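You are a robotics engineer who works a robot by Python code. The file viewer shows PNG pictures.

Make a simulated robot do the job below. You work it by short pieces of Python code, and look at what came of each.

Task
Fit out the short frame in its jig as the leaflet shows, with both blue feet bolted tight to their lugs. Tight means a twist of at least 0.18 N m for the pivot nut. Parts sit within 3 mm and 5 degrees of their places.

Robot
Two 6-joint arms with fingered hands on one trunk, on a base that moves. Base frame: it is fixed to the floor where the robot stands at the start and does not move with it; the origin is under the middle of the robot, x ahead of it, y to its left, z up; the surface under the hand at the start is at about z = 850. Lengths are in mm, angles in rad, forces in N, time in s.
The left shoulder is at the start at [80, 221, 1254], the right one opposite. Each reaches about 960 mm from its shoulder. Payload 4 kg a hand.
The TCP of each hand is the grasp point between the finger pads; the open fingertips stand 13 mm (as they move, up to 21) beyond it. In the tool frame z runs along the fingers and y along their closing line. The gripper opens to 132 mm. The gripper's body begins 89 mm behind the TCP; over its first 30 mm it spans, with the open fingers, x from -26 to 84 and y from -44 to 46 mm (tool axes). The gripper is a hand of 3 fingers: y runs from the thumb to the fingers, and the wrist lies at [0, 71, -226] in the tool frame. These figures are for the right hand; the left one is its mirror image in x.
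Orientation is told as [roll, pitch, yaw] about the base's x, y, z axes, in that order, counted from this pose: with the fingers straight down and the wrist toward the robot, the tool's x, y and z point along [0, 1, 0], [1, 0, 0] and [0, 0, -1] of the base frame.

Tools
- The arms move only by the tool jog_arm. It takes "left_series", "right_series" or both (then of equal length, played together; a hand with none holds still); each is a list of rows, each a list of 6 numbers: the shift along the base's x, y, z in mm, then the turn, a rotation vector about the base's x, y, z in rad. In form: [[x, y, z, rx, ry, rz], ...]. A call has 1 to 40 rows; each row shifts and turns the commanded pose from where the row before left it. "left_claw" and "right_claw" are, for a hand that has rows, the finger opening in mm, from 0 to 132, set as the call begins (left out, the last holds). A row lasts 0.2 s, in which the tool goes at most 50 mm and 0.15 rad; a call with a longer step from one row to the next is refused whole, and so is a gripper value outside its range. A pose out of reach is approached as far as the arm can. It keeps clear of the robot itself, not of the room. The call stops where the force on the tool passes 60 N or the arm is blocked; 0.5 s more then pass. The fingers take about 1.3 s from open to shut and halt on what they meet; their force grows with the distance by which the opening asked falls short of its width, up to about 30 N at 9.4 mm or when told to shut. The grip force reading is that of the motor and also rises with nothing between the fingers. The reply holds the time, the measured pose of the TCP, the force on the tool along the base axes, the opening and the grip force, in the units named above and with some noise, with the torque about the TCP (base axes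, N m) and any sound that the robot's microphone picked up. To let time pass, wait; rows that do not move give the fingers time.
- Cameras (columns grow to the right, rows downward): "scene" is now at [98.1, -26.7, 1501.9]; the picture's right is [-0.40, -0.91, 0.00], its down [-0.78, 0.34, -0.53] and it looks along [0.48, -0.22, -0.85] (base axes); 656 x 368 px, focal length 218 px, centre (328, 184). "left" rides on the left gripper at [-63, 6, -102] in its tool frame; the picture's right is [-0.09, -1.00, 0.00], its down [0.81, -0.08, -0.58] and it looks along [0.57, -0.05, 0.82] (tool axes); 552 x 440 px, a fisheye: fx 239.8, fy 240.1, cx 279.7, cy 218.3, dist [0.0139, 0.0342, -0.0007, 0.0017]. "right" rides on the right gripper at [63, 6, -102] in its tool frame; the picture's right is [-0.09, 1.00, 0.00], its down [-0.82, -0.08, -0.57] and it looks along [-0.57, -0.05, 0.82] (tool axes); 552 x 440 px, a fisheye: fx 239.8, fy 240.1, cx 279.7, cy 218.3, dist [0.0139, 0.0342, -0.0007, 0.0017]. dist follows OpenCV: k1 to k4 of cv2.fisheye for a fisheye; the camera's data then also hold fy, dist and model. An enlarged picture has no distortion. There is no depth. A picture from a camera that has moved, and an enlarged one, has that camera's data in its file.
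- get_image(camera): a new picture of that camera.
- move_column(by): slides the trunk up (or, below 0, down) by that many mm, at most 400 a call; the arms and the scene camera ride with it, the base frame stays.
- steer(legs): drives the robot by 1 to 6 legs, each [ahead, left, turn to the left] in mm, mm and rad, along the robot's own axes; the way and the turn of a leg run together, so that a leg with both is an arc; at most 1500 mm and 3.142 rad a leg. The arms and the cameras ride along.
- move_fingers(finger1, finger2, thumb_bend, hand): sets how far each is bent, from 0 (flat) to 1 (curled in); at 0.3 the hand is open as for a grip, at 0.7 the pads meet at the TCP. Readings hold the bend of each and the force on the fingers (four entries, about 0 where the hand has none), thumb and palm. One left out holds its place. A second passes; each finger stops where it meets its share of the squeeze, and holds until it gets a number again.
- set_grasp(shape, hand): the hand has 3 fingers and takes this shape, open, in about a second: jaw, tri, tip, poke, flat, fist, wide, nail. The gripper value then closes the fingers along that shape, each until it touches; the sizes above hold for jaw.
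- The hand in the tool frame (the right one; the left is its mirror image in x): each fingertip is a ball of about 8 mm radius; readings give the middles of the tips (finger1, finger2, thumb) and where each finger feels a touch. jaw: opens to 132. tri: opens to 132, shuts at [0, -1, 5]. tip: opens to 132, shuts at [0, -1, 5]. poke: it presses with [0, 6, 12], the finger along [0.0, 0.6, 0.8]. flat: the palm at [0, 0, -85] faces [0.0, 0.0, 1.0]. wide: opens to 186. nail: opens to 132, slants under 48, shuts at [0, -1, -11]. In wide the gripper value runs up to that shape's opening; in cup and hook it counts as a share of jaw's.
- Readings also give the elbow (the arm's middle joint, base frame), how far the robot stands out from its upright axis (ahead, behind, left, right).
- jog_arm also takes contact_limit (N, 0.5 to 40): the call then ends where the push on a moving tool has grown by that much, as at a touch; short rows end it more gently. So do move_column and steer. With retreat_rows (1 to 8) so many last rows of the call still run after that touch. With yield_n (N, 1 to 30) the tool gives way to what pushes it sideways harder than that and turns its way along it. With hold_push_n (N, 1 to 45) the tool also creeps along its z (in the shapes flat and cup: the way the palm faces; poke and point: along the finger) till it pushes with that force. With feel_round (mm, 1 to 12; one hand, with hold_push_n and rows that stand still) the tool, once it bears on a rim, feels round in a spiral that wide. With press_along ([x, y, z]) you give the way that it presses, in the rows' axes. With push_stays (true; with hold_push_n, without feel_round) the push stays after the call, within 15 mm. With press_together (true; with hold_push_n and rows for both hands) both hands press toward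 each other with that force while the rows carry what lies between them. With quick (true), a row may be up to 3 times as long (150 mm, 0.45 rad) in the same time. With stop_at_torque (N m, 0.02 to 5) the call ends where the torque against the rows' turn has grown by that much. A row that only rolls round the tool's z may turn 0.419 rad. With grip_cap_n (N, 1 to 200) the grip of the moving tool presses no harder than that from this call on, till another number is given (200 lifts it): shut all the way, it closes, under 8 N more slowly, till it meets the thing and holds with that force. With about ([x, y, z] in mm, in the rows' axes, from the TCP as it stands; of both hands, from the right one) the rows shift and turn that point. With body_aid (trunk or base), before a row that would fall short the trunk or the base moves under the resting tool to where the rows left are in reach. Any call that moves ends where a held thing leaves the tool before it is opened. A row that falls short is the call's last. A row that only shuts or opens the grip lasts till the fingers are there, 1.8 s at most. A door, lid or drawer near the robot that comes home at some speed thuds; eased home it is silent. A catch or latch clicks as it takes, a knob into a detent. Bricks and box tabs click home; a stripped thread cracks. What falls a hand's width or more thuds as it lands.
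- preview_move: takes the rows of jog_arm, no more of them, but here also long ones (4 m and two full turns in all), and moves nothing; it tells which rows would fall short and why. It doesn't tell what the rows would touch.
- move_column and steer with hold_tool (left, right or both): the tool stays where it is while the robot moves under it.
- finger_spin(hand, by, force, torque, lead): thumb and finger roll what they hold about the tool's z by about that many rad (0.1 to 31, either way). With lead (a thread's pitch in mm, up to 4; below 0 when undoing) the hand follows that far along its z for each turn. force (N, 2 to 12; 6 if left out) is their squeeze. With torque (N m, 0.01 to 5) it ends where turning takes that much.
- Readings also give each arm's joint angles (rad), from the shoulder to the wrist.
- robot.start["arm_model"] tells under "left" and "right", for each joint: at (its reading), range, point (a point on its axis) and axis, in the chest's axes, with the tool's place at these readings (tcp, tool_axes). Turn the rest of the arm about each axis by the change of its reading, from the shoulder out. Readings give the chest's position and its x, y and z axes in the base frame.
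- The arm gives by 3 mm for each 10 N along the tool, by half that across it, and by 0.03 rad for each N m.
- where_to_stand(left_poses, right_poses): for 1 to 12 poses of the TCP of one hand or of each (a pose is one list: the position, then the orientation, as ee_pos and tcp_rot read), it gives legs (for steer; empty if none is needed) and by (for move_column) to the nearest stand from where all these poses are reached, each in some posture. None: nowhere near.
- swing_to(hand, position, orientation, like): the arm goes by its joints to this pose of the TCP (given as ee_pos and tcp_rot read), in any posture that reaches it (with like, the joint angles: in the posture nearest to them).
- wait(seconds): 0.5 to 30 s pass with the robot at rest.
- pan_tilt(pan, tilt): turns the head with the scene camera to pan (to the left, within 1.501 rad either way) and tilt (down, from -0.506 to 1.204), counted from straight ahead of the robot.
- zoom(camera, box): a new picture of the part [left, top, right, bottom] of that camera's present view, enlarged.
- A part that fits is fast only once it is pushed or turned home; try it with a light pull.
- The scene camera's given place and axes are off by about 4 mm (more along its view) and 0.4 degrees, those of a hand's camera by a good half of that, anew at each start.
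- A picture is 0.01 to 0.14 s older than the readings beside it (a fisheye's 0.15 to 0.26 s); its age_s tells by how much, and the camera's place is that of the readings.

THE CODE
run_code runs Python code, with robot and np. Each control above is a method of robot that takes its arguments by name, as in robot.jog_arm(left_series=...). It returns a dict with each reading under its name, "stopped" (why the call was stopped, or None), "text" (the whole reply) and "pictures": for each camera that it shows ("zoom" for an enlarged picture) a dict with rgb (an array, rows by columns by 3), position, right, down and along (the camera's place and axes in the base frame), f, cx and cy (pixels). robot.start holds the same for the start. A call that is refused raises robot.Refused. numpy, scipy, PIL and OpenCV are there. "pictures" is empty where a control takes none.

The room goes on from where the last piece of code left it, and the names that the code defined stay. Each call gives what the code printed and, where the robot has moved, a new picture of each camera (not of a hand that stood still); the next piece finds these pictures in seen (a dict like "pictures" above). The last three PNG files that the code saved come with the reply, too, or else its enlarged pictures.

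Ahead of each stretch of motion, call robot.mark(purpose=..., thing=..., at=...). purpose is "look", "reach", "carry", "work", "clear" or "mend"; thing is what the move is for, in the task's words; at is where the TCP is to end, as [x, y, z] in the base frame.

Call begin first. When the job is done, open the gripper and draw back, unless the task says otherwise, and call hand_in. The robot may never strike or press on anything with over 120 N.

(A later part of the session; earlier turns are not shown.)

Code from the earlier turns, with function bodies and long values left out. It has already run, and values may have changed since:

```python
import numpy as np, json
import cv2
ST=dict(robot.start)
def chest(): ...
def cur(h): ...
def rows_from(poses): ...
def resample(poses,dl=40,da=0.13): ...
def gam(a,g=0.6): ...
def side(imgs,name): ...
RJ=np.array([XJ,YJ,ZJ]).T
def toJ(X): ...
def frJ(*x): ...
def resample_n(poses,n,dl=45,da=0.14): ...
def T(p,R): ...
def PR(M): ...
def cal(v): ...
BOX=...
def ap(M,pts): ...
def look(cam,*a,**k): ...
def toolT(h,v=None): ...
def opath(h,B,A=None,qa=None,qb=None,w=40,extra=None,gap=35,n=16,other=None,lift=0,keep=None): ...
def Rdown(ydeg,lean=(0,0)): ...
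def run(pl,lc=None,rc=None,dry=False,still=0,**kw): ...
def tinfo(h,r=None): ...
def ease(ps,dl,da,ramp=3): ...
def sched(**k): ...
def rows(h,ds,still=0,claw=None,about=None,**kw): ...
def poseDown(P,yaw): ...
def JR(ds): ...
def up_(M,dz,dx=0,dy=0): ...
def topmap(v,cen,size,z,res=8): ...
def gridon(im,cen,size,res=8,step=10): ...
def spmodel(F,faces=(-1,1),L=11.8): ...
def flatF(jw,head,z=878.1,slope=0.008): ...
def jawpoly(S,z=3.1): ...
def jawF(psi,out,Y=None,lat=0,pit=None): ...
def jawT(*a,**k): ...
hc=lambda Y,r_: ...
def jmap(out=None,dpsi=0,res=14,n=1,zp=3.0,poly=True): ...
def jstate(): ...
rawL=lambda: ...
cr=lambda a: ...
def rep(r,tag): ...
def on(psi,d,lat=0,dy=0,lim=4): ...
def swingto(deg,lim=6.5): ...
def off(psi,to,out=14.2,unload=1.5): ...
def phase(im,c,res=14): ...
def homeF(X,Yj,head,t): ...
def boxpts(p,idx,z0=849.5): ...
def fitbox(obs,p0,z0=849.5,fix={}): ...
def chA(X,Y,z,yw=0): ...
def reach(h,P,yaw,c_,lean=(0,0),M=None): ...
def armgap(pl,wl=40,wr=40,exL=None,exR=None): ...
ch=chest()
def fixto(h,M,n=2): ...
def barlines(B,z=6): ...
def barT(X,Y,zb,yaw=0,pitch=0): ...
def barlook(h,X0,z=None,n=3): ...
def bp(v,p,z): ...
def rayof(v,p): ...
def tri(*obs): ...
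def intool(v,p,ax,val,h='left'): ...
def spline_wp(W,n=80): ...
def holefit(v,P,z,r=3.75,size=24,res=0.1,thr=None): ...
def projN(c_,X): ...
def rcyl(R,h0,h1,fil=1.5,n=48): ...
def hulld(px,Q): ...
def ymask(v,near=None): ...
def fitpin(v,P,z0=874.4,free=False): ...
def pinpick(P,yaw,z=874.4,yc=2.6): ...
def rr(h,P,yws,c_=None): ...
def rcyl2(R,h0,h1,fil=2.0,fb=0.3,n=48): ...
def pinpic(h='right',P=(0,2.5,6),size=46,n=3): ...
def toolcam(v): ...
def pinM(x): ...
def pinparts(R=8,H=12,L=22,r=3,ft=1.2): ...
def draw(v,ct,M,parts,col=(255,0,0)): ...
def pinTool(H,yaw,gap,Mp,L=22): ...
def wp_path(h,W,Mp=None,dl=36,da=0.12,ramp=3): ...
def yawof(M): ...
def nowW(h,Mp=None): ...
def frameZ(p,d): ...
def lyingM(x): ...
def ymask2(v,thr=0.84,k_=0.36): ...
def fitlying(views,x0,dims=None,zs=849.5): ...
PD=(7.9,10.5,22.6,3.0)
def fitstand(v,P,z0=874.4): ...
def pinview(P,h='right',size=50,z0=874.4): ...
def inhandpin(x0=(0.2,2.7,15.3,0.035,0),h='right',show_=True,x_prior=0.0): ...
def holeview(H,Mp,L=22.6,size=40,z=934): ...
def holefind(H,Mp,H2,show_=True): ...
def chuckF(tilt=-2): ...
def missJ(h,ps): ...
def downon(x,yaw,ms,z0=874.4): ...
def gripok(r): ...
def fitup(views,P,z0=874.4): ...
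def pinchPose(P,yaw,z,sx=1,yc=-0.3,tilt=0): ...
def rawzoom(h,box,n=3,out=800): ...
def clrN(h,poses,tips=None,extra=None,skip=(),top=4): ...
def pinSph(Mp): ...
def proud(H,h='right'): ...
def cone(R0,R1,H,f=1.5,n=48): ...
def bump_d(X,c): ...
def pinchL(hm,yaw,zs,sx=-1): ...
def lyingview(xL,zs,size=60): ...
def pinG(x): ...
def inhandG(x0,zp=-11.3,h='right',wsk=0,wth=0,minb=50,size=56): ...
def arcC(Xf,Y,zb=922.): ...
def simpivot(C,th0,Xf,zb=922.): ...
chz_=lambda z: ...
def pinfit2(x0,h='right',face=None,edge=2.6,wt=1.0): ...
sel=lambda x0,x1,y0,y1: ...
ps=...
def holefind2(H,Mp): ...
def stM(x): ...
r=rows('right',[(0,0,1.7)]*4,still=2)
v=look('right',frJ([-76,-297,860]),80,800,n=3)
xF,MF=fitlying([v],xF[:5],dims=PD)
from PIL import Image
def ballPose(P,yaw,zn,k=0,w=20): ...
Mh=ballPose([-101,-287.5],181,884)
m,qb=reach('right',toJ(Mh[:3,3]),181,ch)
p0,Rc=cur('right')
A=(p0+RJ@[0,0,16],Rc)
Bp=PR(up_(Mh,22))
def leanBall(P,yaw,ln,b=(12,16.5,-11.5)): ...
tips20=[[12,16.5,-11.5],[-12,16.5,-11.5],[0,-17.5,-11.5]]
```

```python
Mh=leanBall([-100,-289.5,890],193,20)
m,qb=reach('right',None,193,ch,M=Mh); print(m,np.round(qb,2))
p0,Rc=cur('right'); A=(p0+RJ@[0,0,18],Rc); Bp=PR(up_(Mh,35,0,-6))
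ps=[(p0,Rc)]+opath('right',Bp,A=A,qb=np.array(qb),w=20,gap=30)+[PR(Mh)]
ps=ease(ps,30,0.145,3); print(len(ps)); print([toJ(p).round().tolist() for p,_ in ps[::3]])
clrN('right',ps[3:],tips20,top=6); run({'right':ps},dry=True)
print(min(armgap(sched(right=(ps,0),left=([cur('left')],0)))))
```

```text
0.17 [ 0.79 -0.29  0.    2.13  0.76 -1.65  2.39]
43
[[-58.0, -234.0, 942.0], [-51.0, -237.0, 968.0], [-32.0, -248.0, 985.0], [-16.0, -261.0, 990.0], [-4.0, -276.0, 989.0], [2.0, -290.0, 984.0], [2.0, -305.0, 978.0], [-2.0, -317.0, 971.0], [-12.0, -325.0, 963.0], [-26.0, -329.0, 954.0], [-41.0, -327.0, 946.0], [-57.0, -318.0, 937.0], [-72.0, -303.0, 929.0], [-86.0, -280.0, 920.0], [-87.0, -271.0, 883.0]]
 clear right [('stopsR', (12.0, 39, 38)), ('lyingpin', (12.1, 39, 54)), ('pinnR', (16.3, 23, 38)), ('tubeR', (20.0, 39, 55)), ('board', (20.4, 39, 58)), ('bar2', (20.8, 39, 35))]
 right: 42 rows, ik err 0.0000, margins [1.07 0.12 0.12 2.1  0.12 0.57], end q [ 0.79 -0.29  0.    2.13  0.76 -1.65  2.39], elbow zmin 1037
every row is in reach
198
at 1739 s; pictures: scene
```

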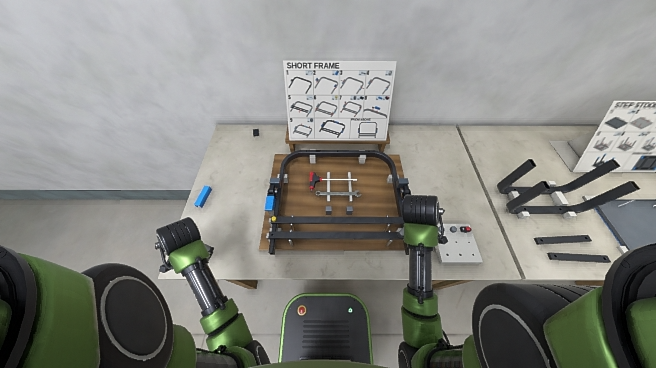

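```python
ps=ease([(p0,Rc)]+opath('right',Bp,A=A,qb=np.array(qb),w=20,gap=30)+[PR(Mh)],34,0.147,2); print(len(ps), max(np.linalg.norm(np.array(x[3:])) for x in rows_from(ps)))
robot.mark(purpose="mend", thing="fallen yellow pin (push its tip clear of the board's corner)", at=ps[-1][0].round(1).tolist())
r=run({'right':ps},rc=20,still=3); tinfo('right',r); ms=missJ('right',ps)
v=look('right',frJ([-80,-295,863]),80,900,n=3); Mt=toolT('right',v)
side([draw(v,cal(v),MF,pinparts(*PD,ft=0.9)),gridon(topmap(v,(-80,-295),56,861,16),(-80,-295),56,16,5)],'a.png')
```

```text
42 0.16868707715767678
 right: 41 rows, ik err 0.0000, margins [1.06 0.12 0.12 2.1  0.12 0.55], end q [ 0.79 -0.29  0.    2.13  0.76 -1.65  2.39], elbow zmin 1037
Traceback (most recent call last):
  File "code564", line 3, in <module>
    r=run({'right':ps},rc=20,still=3); tinfo('right',r); ms=missJ('right',ps)
  File "code69", line 16, in run
    r=robot.jog_arm(**a,**kw); upd(r)
Refused: row 5 steps farther than a row can; nothing moved
at 1739 s; pictures: scene
```

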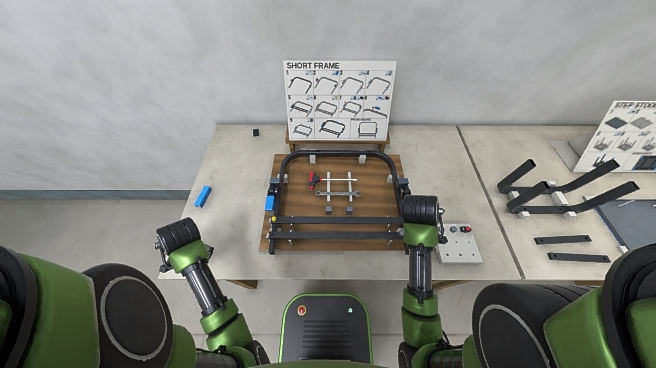

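```python
def ease(ps,dl,da,ramp=3):
    """resample with soft start and stop"""
    n0=len(resample(ps,dl,da))-1; n=n0+ramp
    w=np.minimum(1,np.minimum(np.arange(1,n+1),np.arange(n,0,-1))/(ramp+1.)); s=np.r_[0,np.cumsum(w)]/w.sum()
    fine=resample_n(ps,2000,dl,da); return [fine[int(round(x*2000))] for x in s]
raw=[(p0,Rc)]+opath('right',Bp,A=A,qb=np.array(qb),w=20,gap=30)+[PR(Mh)]
ps=ease(raw,36,0.148,2); mx=max(np.linalg.norm(np.array(x[3:])) for x in rows_from(ps)); print(len(ps),mx)
assert mx<0.15
robot.mark(purpose="mend", thing="fallen yellow pin (push its tip clear of the board's corner)", at=ps[-1][0].round(1).tolist())
r=run({'right':ps},rc=20,still=3); tinfo('right',r); ms=missJ('right',ps)
v=look('right',frJ([-80,-295,863]),80,900,n=3); Mt=toolT('right',v)
side([draw(v,cal(v),MF,pinparts(*PD,ft=0.9)),gridon(topmap(v,(-80,-295),56,861,16),(-80,-295),56,16,5)],'a.png')
```

```text
41 0.14872208981856058
 right: 40 rows, ik err 0.0000, margins [1.06 0.12 0.12 2.09 0.12 0.55], end q [ 0.79 -0.29  0.    2.13  0.76 -1.65  2.39], elbow zmin 1037
t=1748.3 stop=None
 right J[-88.3, -270.3, 883.1] F(J)[-0.1, 0.2, 0.1] T(J)[0.02, -0.02, -0.01] w 19.8 gf 0.1 q [0.8, -0.3, 2.13, 0.76, -1.66, 2.39]
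  >> stops so far: 1
  right J [ -88.3 -270.3  883.1]  miss(J) [-0.9  0.6 -0.2] rot miss [ 3.  2. -4.]
  tipsJ [[-103.2, -290.7, 888.4], [-108.1, -268.5, 898.1], [-68.9, -270.9, 893.6]] TCP [ -88.2 -271.   883.2]
   [] tips [[13.1, 19.0, -10.4], [-11.6, 18.8, -11.6], [0.3, -18.9, -11.3]] F [0.0, 0.1, 0.1, 0.1, 0.0, 0.0]
at 1748 s; pictures: scene, right, a.png
```

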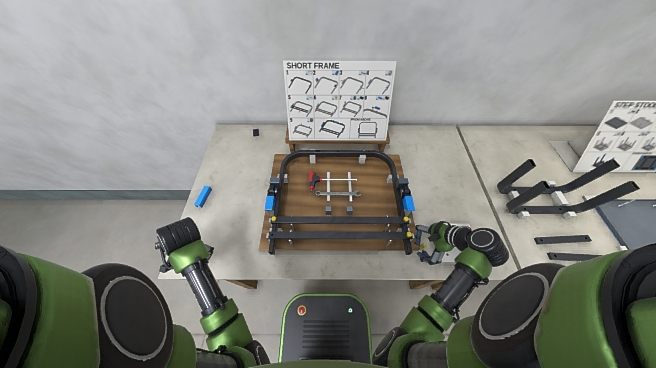

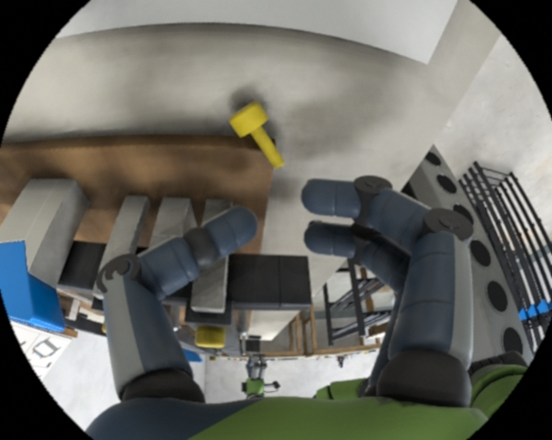

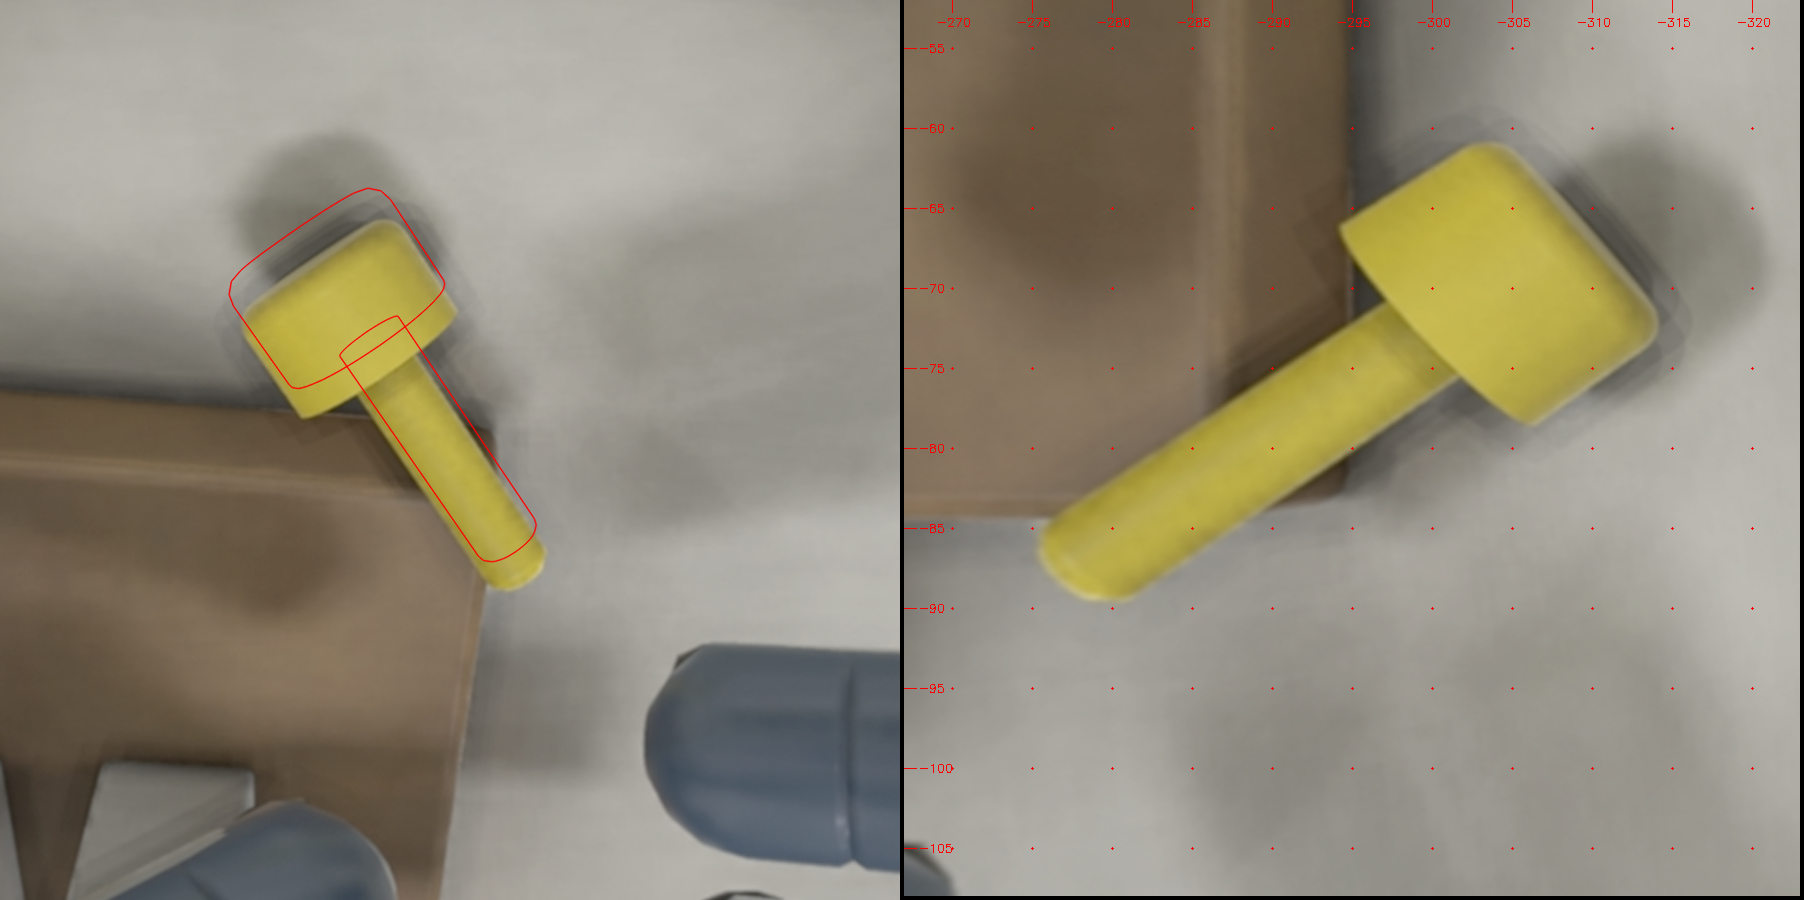

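```python
vP1=v; print(toJ(cal(v)['position']))
xF1,MF1=fitlying([v],xF[:5]+np.array([0,2,0,0,0]),dims=PD)
print('head mid',toJ(ap(MF1,[[0,0,-4.6]])[0]).round(1),'tip',toJ(ap(MF1,[[0,0,22.6]])[0]).round(1))
imA=np.array(Image.open('a.png')); side([imA,gridon(topmap(v,(-80,-295),56,849.5,16),(-80,-295),56,16,5)],'a.png')
```

```text
[ -72.44 -362.89  954.91]
[ -72.71 -299.36  859.89    2.29    0.35] [131.3  19.9] rms 1.9
head mid [ -69.9 -302.6  858.3] tip [ -86.7 -283.4  867.6]
at 1748 s; pictures: a.png
```

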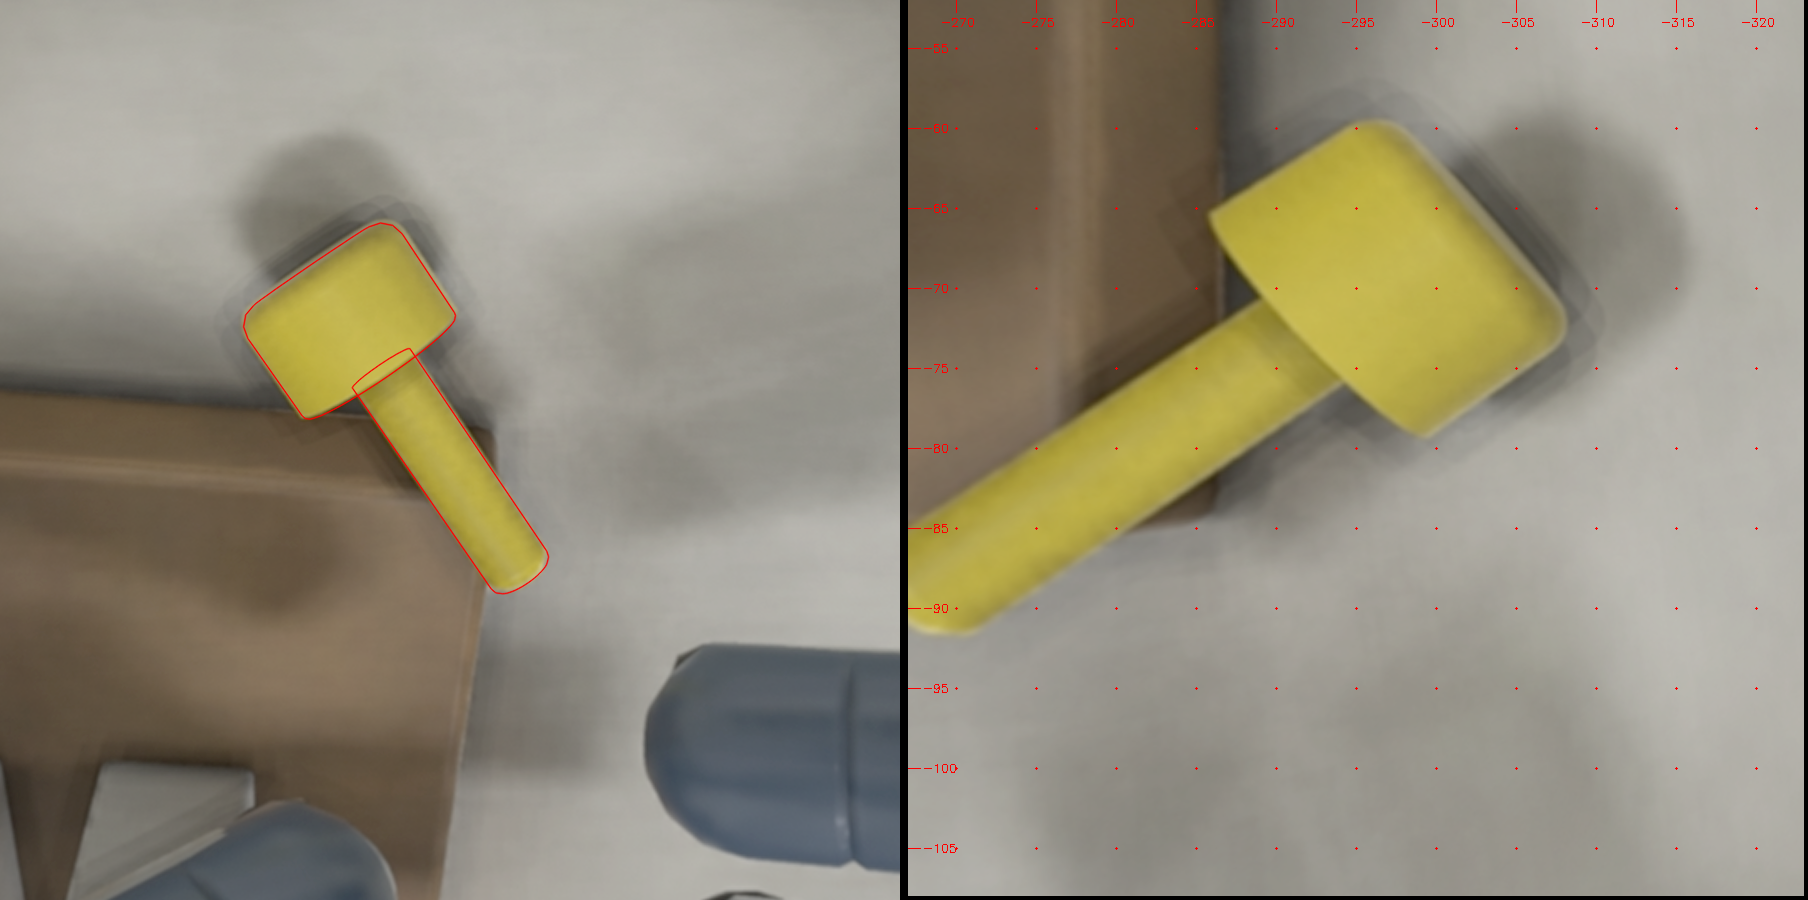

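```python
r=rows('right',[(1.5,2.2,-5),(2,1.8,-5.5),(2.5,0.4,-3.3),(3,0,-0.3),(3,0,0),(3,0,0),(2.5,0,0),(2.5,0,0),(2,0,0)],still=3,contact_limit=2.5); tinfo('right',r)
v=look('right',frJ([-76,-295,863]),80,900,n=3); Mt=toolT('right',v)
side([draw(v,cal(v),MF1,pinparts(*PD,ft=0.9)),gridon(topmap(v,(-76,-295),56,861,16),(-76,-295),56,16,5)],'a.png')
```

```text
t=1750.9 stop=None
 right J[-66.7, -266.7, 868.1] F(J)[-0.0, 0.1, 0.0] T(J)[0.02, 0.03, 0.0] w 19.8 gf 0.0 q [0.73, -0.27, 2.07, 0.74, -1.59, 2.41]
  >> stops so far: 1
  tipsJ [[-81.1, -286.4, 873.9], [-85.9, -264.1, 883.6], [-46.7, -266.6, 879.1]] TCP [ -66.1 -266.7  868.7]
   [] tips [[13.1, 19.0, -10.4], [-11.6, 18.8, -11.6], [0.3, -18.9, -11.3]] F [0.0, 0.0, 0.0, 0.0, 0.0, 0.1]
at 1751 s; pictures: scene, right, a.png
```

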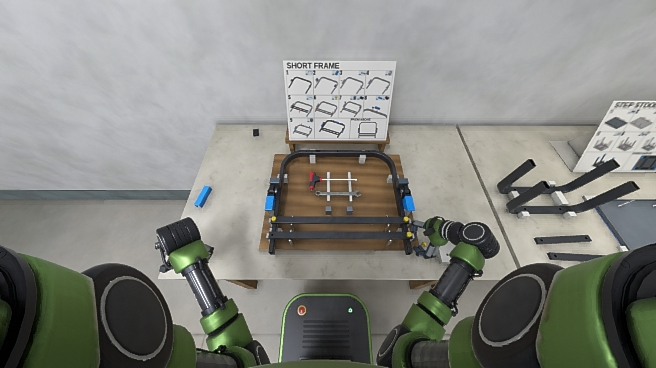

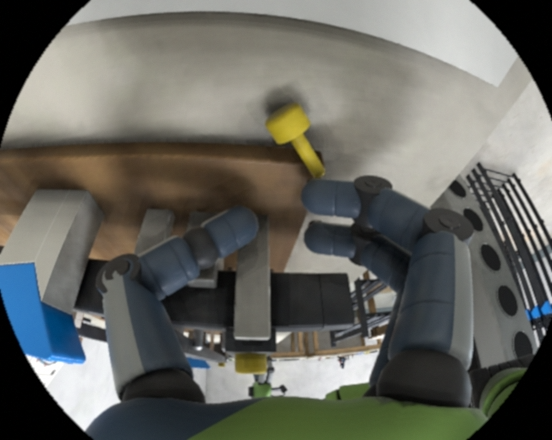

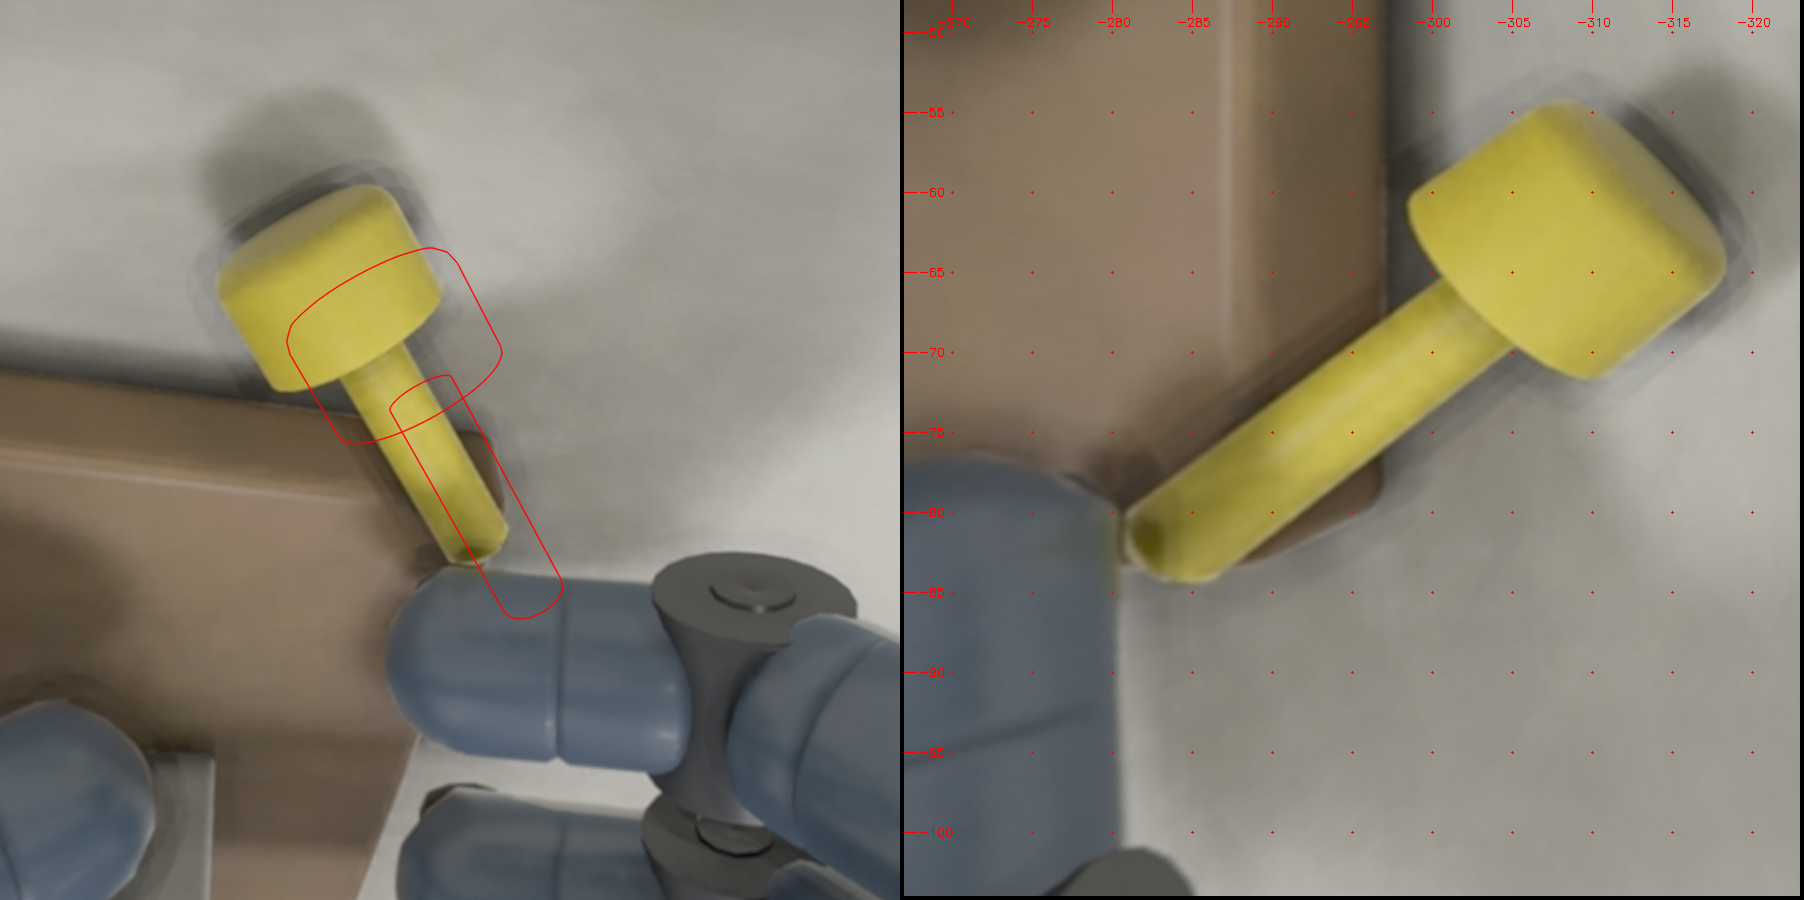

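```python
vP2=v
xF2,MF2=fitlying([v],xF1[:5]+np.array([6,-3,0,0,0]),dims=PD)
print('head mid',toJ(ap(MF2,[[0,0,-4.6]])[0]).round(1),'tip',toJ(ap(MF2,[[0,0,22.6]])[0]).round(1))
imA=np.array(Image.open('a.png')); v=look('right',frJ([-80,-286,866]),40,900,n=4); side([imA,gam(v['rgb'],0.6)],'a.png')
```

```text
[ -66.48 -303.49  859.26    2.29    0.26] [131.3  15.1] rms 1.62
head mid [ -63.6 -306.8  858.1] tip [ -80.9 -287.1  865.1]
at 1751 s; pictures: a.png
```

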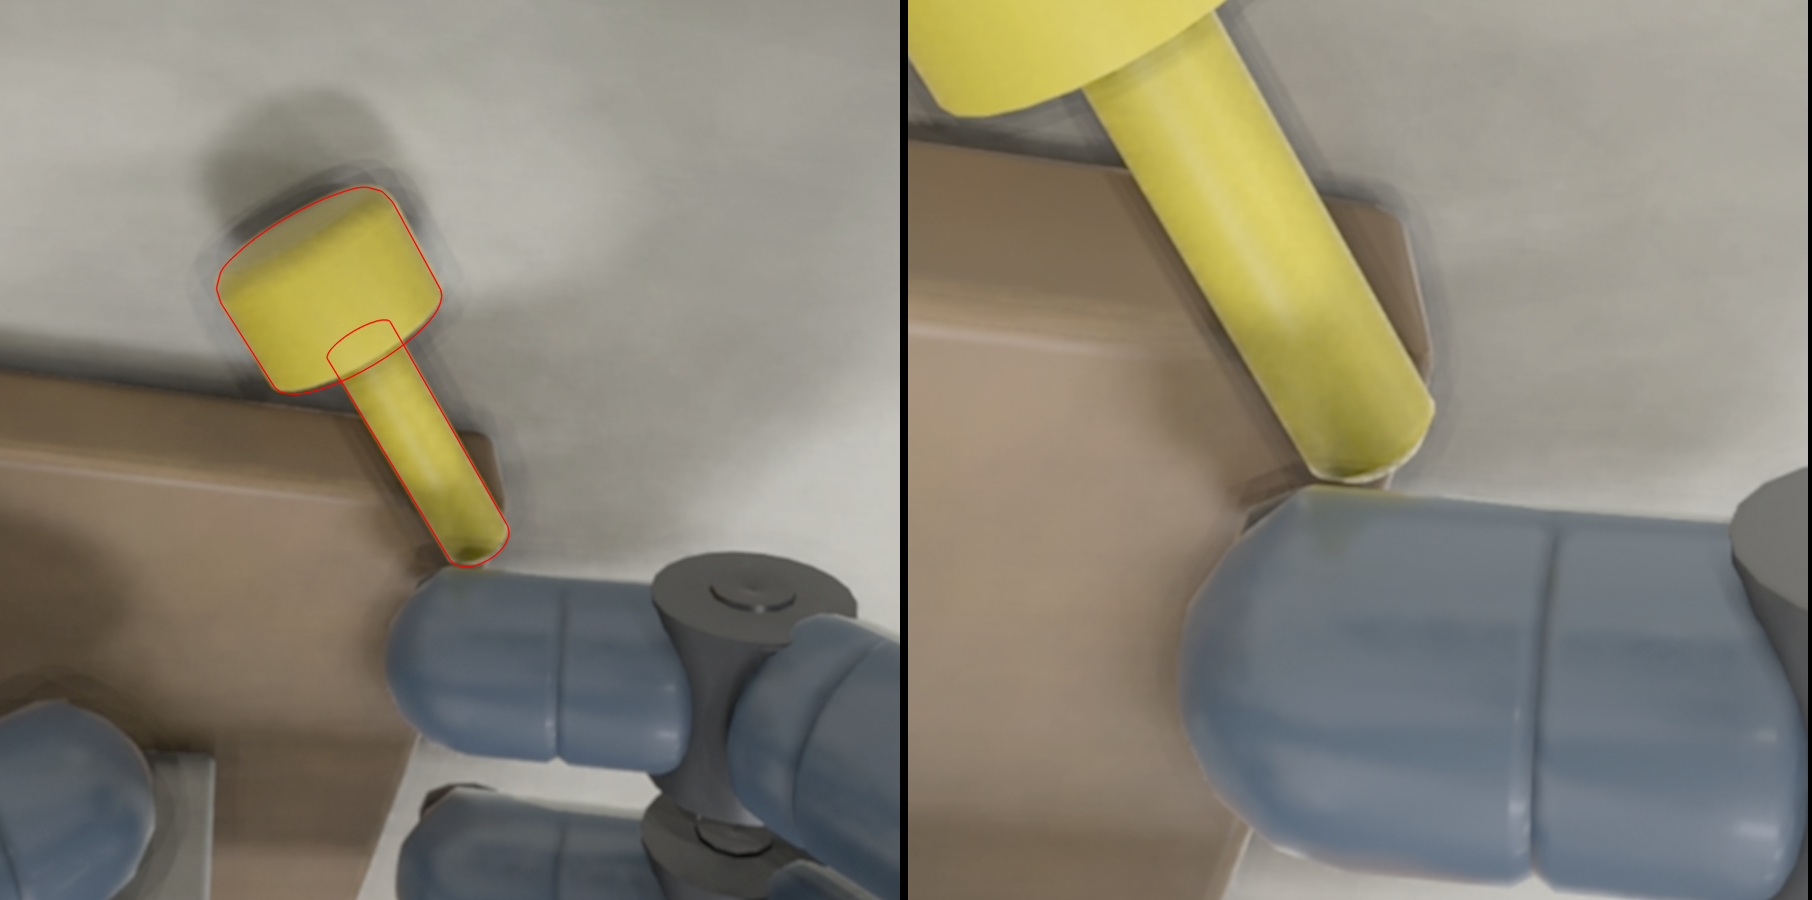

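```python
v=look('right',frJ([-64,-345,874]),110,900,n=3); print(toJ(cal(v)['position']))
vb=look('right',frJ([-80,-286,866]),60,900,n=3); ct=toolcam(vb); im=gam(vb['rgb'],0.6).copy()
for tp in ST['right_fingertips']:
    q=projN(ct,[tp])[0]; d=np.linalg.norm(np.array(tp)-ct['position']); cv2.circle(im,(int(q[0]),int(q[1])),int(7.5*ct['f']/d),(255,0,0),1)
side([gridon(topmap(v,(-64,-335),56,874.4,16),(-64,-335),56,16,5),im],'a.png')
hm=[-63.6,-306.8]
for z in(1300,1350,1410,1460,1510,1570):
    c_=chz_(z); o=[]
    for h,P,yw in(('left',[-62,-312,850],15),('left',[-62,-312,900],15),('left',[-62,-312,850],0),('right',[-62,-312,850],15),('left',[38,-112,890],80),('left',[20,-112,945],80),('left',[-50,230,950],90),('left',[-50,230,950],120),('left',[62,-37,875],90),('left',[-125,-230,905],90)):
        o.append(round(float(reach(h,P,yw,c_)[0]),2))
    print(z,o)
```

```text
[ -50.24 -358.55  940.39]
1300 [0.21, 0.1, 0.13, -5.13, 0.31, 0.19, -2.52, -0.36, 0.32, 0.22]
1350 [0.3, 0.21, -0.18, -4.14, 0.41, 0.29, -1.47, 0.07, 0.43, 0.25]
1410 [-0.51, 0.23, -1.01, -2.91, 0.55, 0.42, -0.25, 0.16, 0.57, 0.3]
1460 [-1.35, -0.51, -1.83, -1.82, 0.66, 0.54, 0.09, 0.11, 0.66, 0.35]
1510 [-2.33, -1.35, -2.79, -0.63, 0.77, 0.65, 0.19, 0.09, 0.67, 0.4]
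1570 [-3.7, -2.54, -4.12, 0.1, 0.72, 0.73, 0.19, 0.09, 0.72, 0.49]
at 1751 s; pictures: a.png
```

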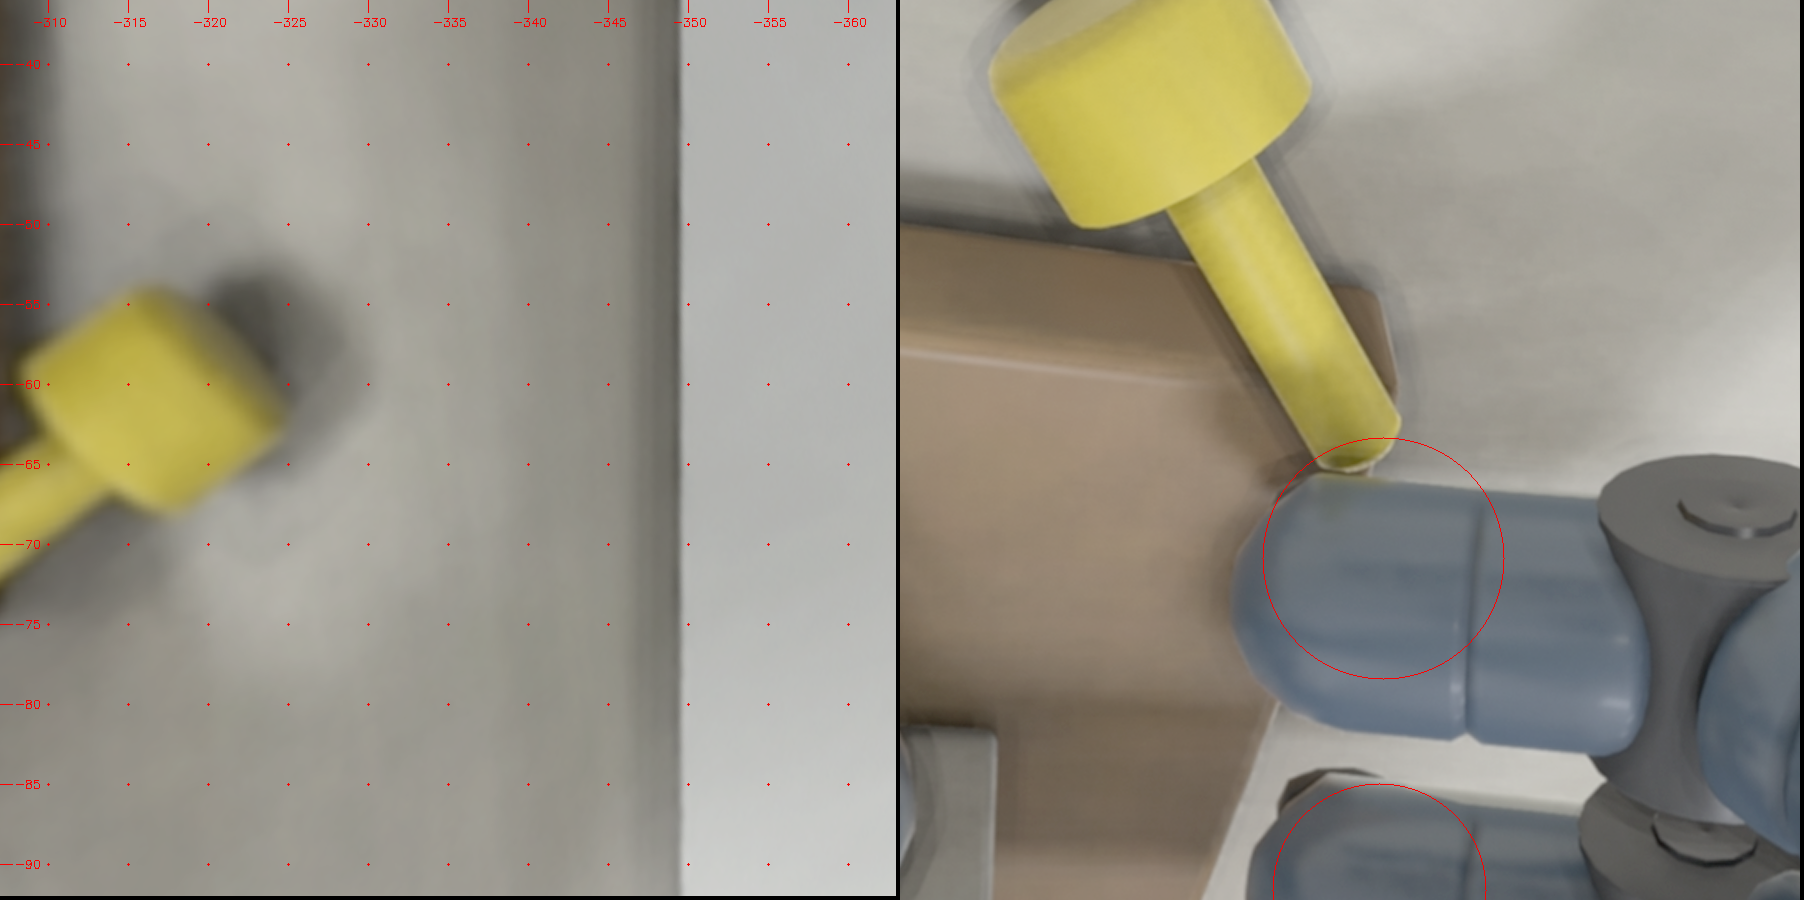

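```python
r=rows('right',[(0.3,-1.2,-0.2),(0.3,-1.3,0),(0.3,-1.3,0),(0.2,-1.2,0)],still=4,contact_limit=2.5); tinfo('right',r)
v=look('right',frJ([-70,-300,858]),80,900,n=3); Mt=toolT('right',v)
side([draw(v,cal(v),MF2,pinparts(*PD,ft=0.9)),gridon(topmap(v,(-70,-300),56,849.5,16),(-70,-300),56,16,5)],'a.png')
```

```text
t=1752.7 stop=None
 right J[-65.0, -271.3, 869.0] F(J)[-0.0, 0.1, -0.5] T(J)[0.02, -0.01, -0.01] w 19.8 gf 0.1 q [0.74, -0.26, 2.06, 0.74, -1.59, 2.41]
  >> stops so far: 1
  tipsJ [[-79.7, -291.3, 874.4], [-84.5, -269.1, 884.1], [-45.3, -271.5, 879.6]] TCP [ -64.7 -271.6  869.1]
   [] tips [[13.1, 19.0, -10.4], [-11.6, 18.8, -11.6], [0.3, -18.9, -11.3]] F [0.0, 0.1, 0.0, 0.0, 0.0, 0.0]
at 1753 s; pictures: scene, right, a.png
```

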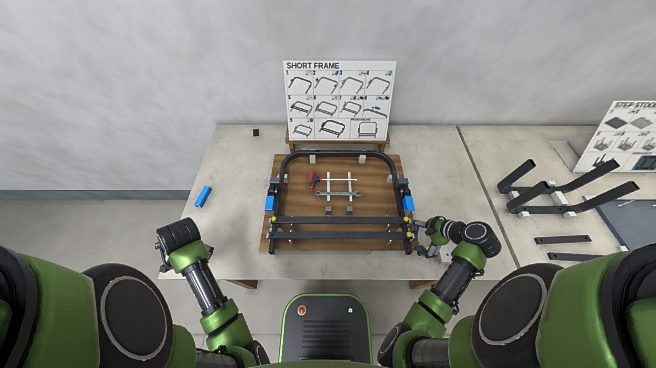

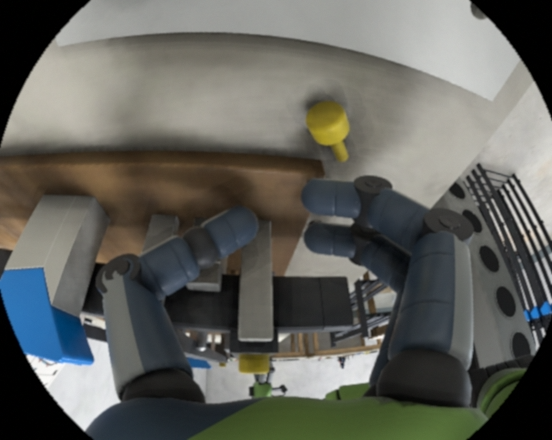

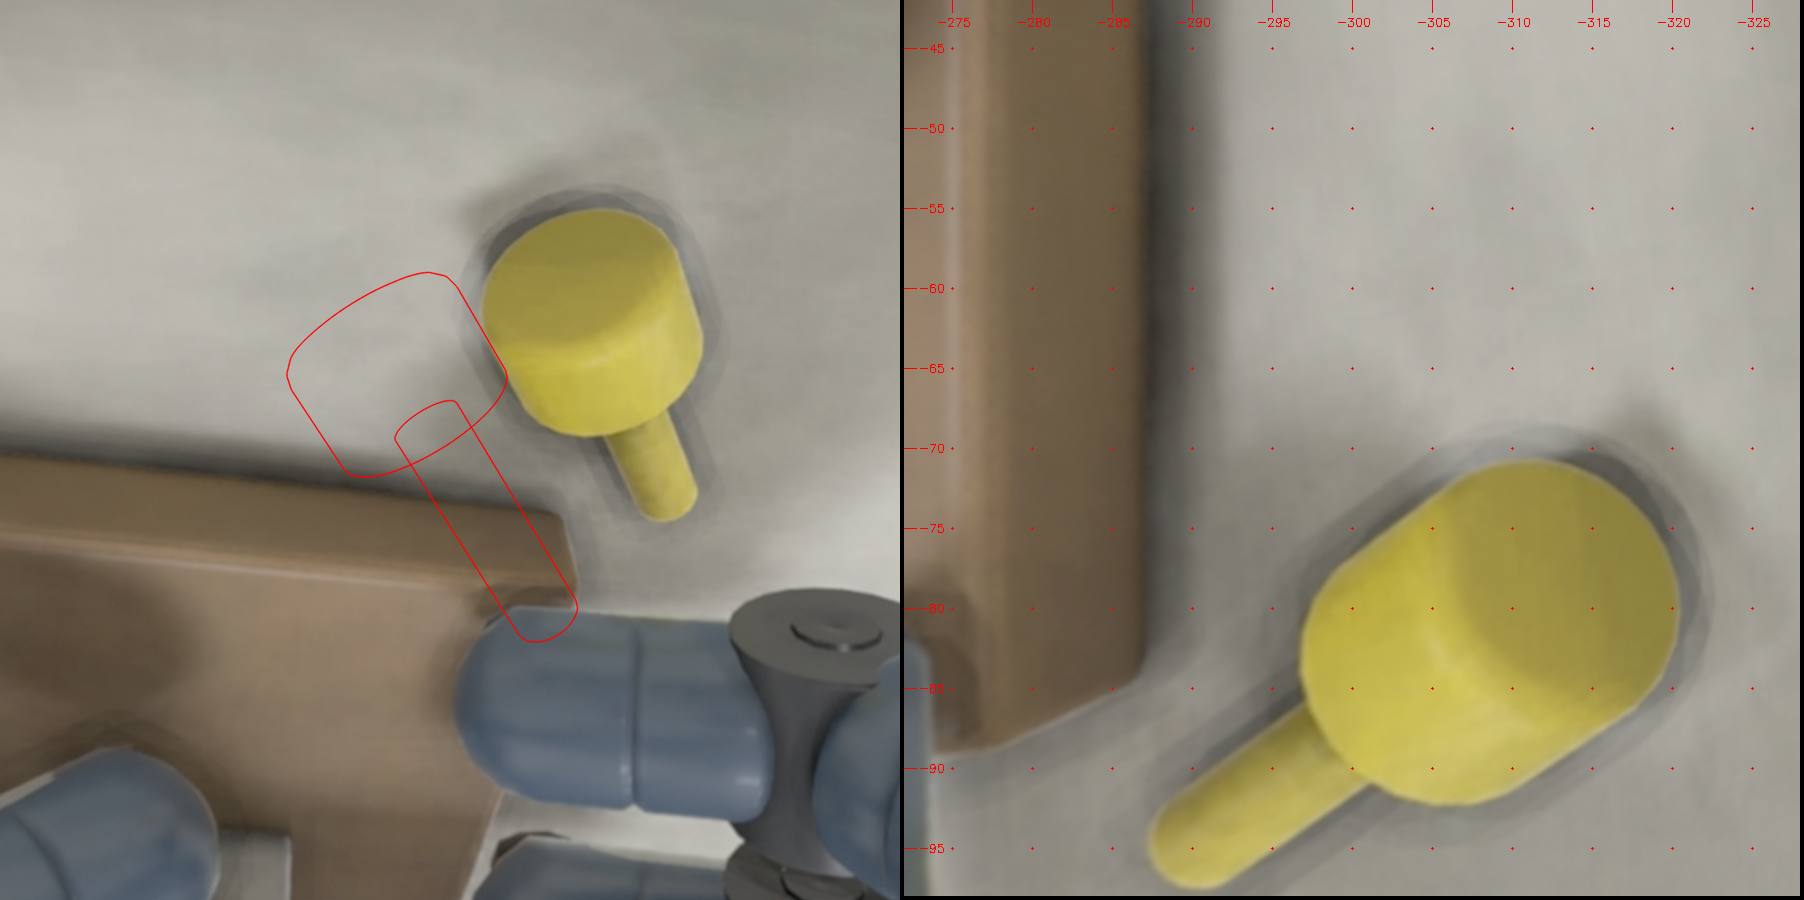

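```python
v=look('right',frJ([-88,-305,856]),90,900,n=2); xF3,MF3=fitlying([v],[-82,-310,857,2.05,-0.21],dims=PD)
print('head mid',toJ(ap(MF3,[[0,0,-4.6]])[0]).round(1),'tip',toJ(ap(MF3,[[0,0,22.6]])[0]).round(1))
```

```text
[ -80.55 -310.87  857.48    2.18   -0.24] [124.9 -13.5] rms 1.86
head mid [ -78.  -314.5  858.6] tip [ -93.1 -292.9  852.2]
at 1753 s; pictures: a.png
```

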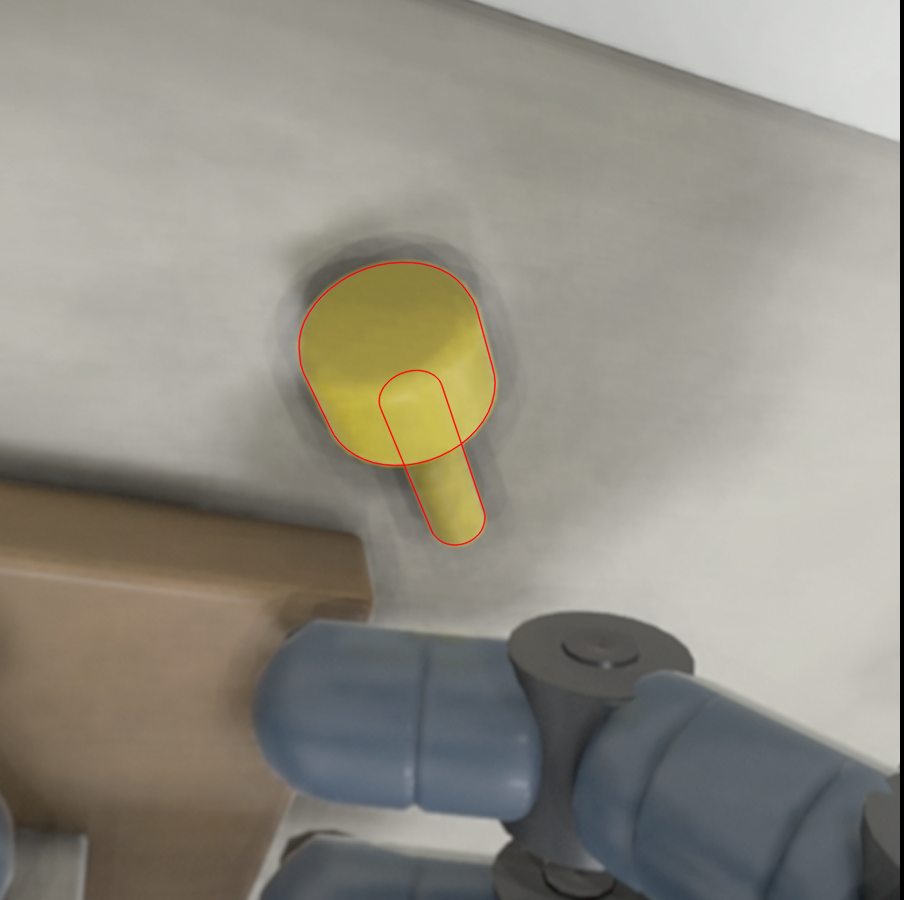

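```python
BOX['lyingpin']=([-97,-323,849],[-69,-289,867])
hm=toJ(ap(MF3,[[0,0,-4.6]])[0]); YP=9.0
MCL=T([6.0,-0.3,-11.2],np.eye(3))
Mg=pinchL(hm,YP,849.5,sx=1); print(toJ(Mg[:3,3]))
for z in(1310,1330,1345,1360): print(z,reach('left',None,YP,chz_(z),M=Mg),reach('left',None,YP,chz_(z),M=up_(Mg,100))[0])
tipsL=[[-12,16.5,-11.5],[12,16.5,-11.5],[0,-17.5,-11.5]]
clrN('left',[PR(Mg)],tipsL,skip=('lyingpin','table'),top=5)
DZ=75
MhL=up_(Mg,38+DZ); m,qbL=reach('left',None,YP,ch,M=MhL); print(m,qbL)
MwR=poseDown([-50,-560,1030],215); m,qbR=reach('right',None,215,ch,M=MwR); print(m,qbR)
print(toJ(chest()[0]),toJ(ch[0]))
```

```text
[ -77.57 -320.4   848.  ]
1310 (0.22, [-1.07, 0.91, 0.0, 0.66, 0.67, -1.79, 1.3]) 0.0
1330 (0.28, [-1.07, 0.93, 0.0, 0.56, 0.66, -1.73, 1.25]) 0.04
1345 (0.2, [-1.07, 0.96, 0.0, 0.45, 0.66, -1.67, 1.2]) 0.07
1360 (-0.04, [-1.07, 1.06, 0.0, 0.21, 0.65, -1.55, 1.12]) 0.1
 clear left [('board', (5.9, 0, 19)), ('plate', (12.3, 0, 0)), ('bumpers', (26.1, 0, 10)), ('stopsR', (38.6, 0, 24)), ('bar2', (47.0, 0, 26))]
0.18 [-1.07, 0.91, 0.0, 0.71, 0.68, -1.82, 1.33]
-1.35 [1.1, 0.35, 0.0, 1.84, 0.83, -2.01, 1.92]
[-404.98   49.97 1411.2 ] [-403.29   51.53 1410.4 ]
at 1753 s; pictures: none, as the robot has not moved
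```

```python
for P,yw,ln in(([-80,-550,1000],180,0),([-80,-550,1000],170,0),([-80,-550,1000],180,-15),([-100,-550,990],175,0),([-60,-560,990],175,0)):
    M=leanBall(P,yw,ln,(0,0,0)); print(P,yw,ln,reach('right',None,yw,ch,M=M))
```

```text
[-80, -550, 1000] 180 0 (0.2, [1.14, 0.22, 0.0, 1.98, 0.64, -1.81, 2.29])
[-80, -550, 1000] 170 0 (0.28, [1.12, 0.2, 0.0, 2.02, 0.56, -1.73, 2.42])
[-80, -550, 1000] 180 -15 (0.37, [1.07, 0.09, 0.0, 2.13, 0.49, -1.64, 2.16])
[-100, -550, 990] 175 0 (0.23, [1.17, 0.18, 0.0, 2.01, 0.62, -1.77, 2.31])
[-60, -560, 990] 175 0 (0.29, [1.1, 0.24, 0.0, 1.93, 0.58, -1.72, 2.35])
at 1753 s; pictures: none, as the robot has not moved
```

```python
MwR=poseDown([-70,-550,990],180); m,qbR=reach('right',None,180,ch,M=MwR)
p0,Rc=cur('right')
psR=ease([(p0,Rc)]+opath('right',PR(MwR),A=(p0+RJ@[0,-4,22],Rc),qb=np.array(qbR),w=20,gap=40,lift=25),32,0.12,3)
p1,Rl=cur('left')
psL=ease(opath('left',PR(MhL),qb=np.array(qbL),w=20,gap=55,lift=70),40,0.14,3)
print(len(psR),len(psL)); print([toJ(p).round().tolist() for p,_ in psL[::3]])
pl=sched(right=(psR,0),left=(psL,0))
clrN('right',psR[2:],tips20); clrN('left',psL,tipsL); print(armgap(pl)); run(pl,dry=True)
```

```text
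15 32
[[-106.0, 476.0, 904.0], [-76.0, 433.0, 929.0], [-23.0, 344.0, 979.0], [17.0, 243.0, 1022.0], [37.0, 131.0, 1042.0], [39.0, 16.0, 1047.0], [26.0, -100.0, 1041.0], [2.0, -207.0, 1027.0], [-25.0, -281.0, 1006.0], [-52.0, -315.0, 981.0], [-75.0, -320.0, 963.0]]
 clear right [('stopsR', (16.7, 0, 28)), ('lyingpin', (19.1, 0, 54)), ('footR', (20.1, 0, 38)), ('bar1', (23.7, 0, 38))]
 clear left [('table', (53.1, 0, 57)), ('footL', (58.1, 8, 57)), ('stopsR', (60.4, 31, 56)), ('footR', (62.0, 24, 56))]
[212, 214, 220, 232, 250, 269, 289, 310, 326, 336, 345, 354, 361, 365, 348, 316, 283, 252, 222, 194, 171, 153, 142, 127, 113, 103, 96, 87, 76, 69, 64, 62]
 right: 31 rows, ik err 0.0000, margins [0.76 0.21 0.4  2.12 0.19 0.55], end q [ 1.11  0.22  0.    1.95  0.63 -1.77  2.29], elbow zmin 1034
 left: 31 rows, ik err 0.0000, margins [0.8  0.12 0.11 2.18 0.11 0.53], end q [-1.07  0.91  0.    0.71  0.68 -1.82  1.33], elbow zmin 1035
every row is in reach
at 1753 s; pictures: scene
```

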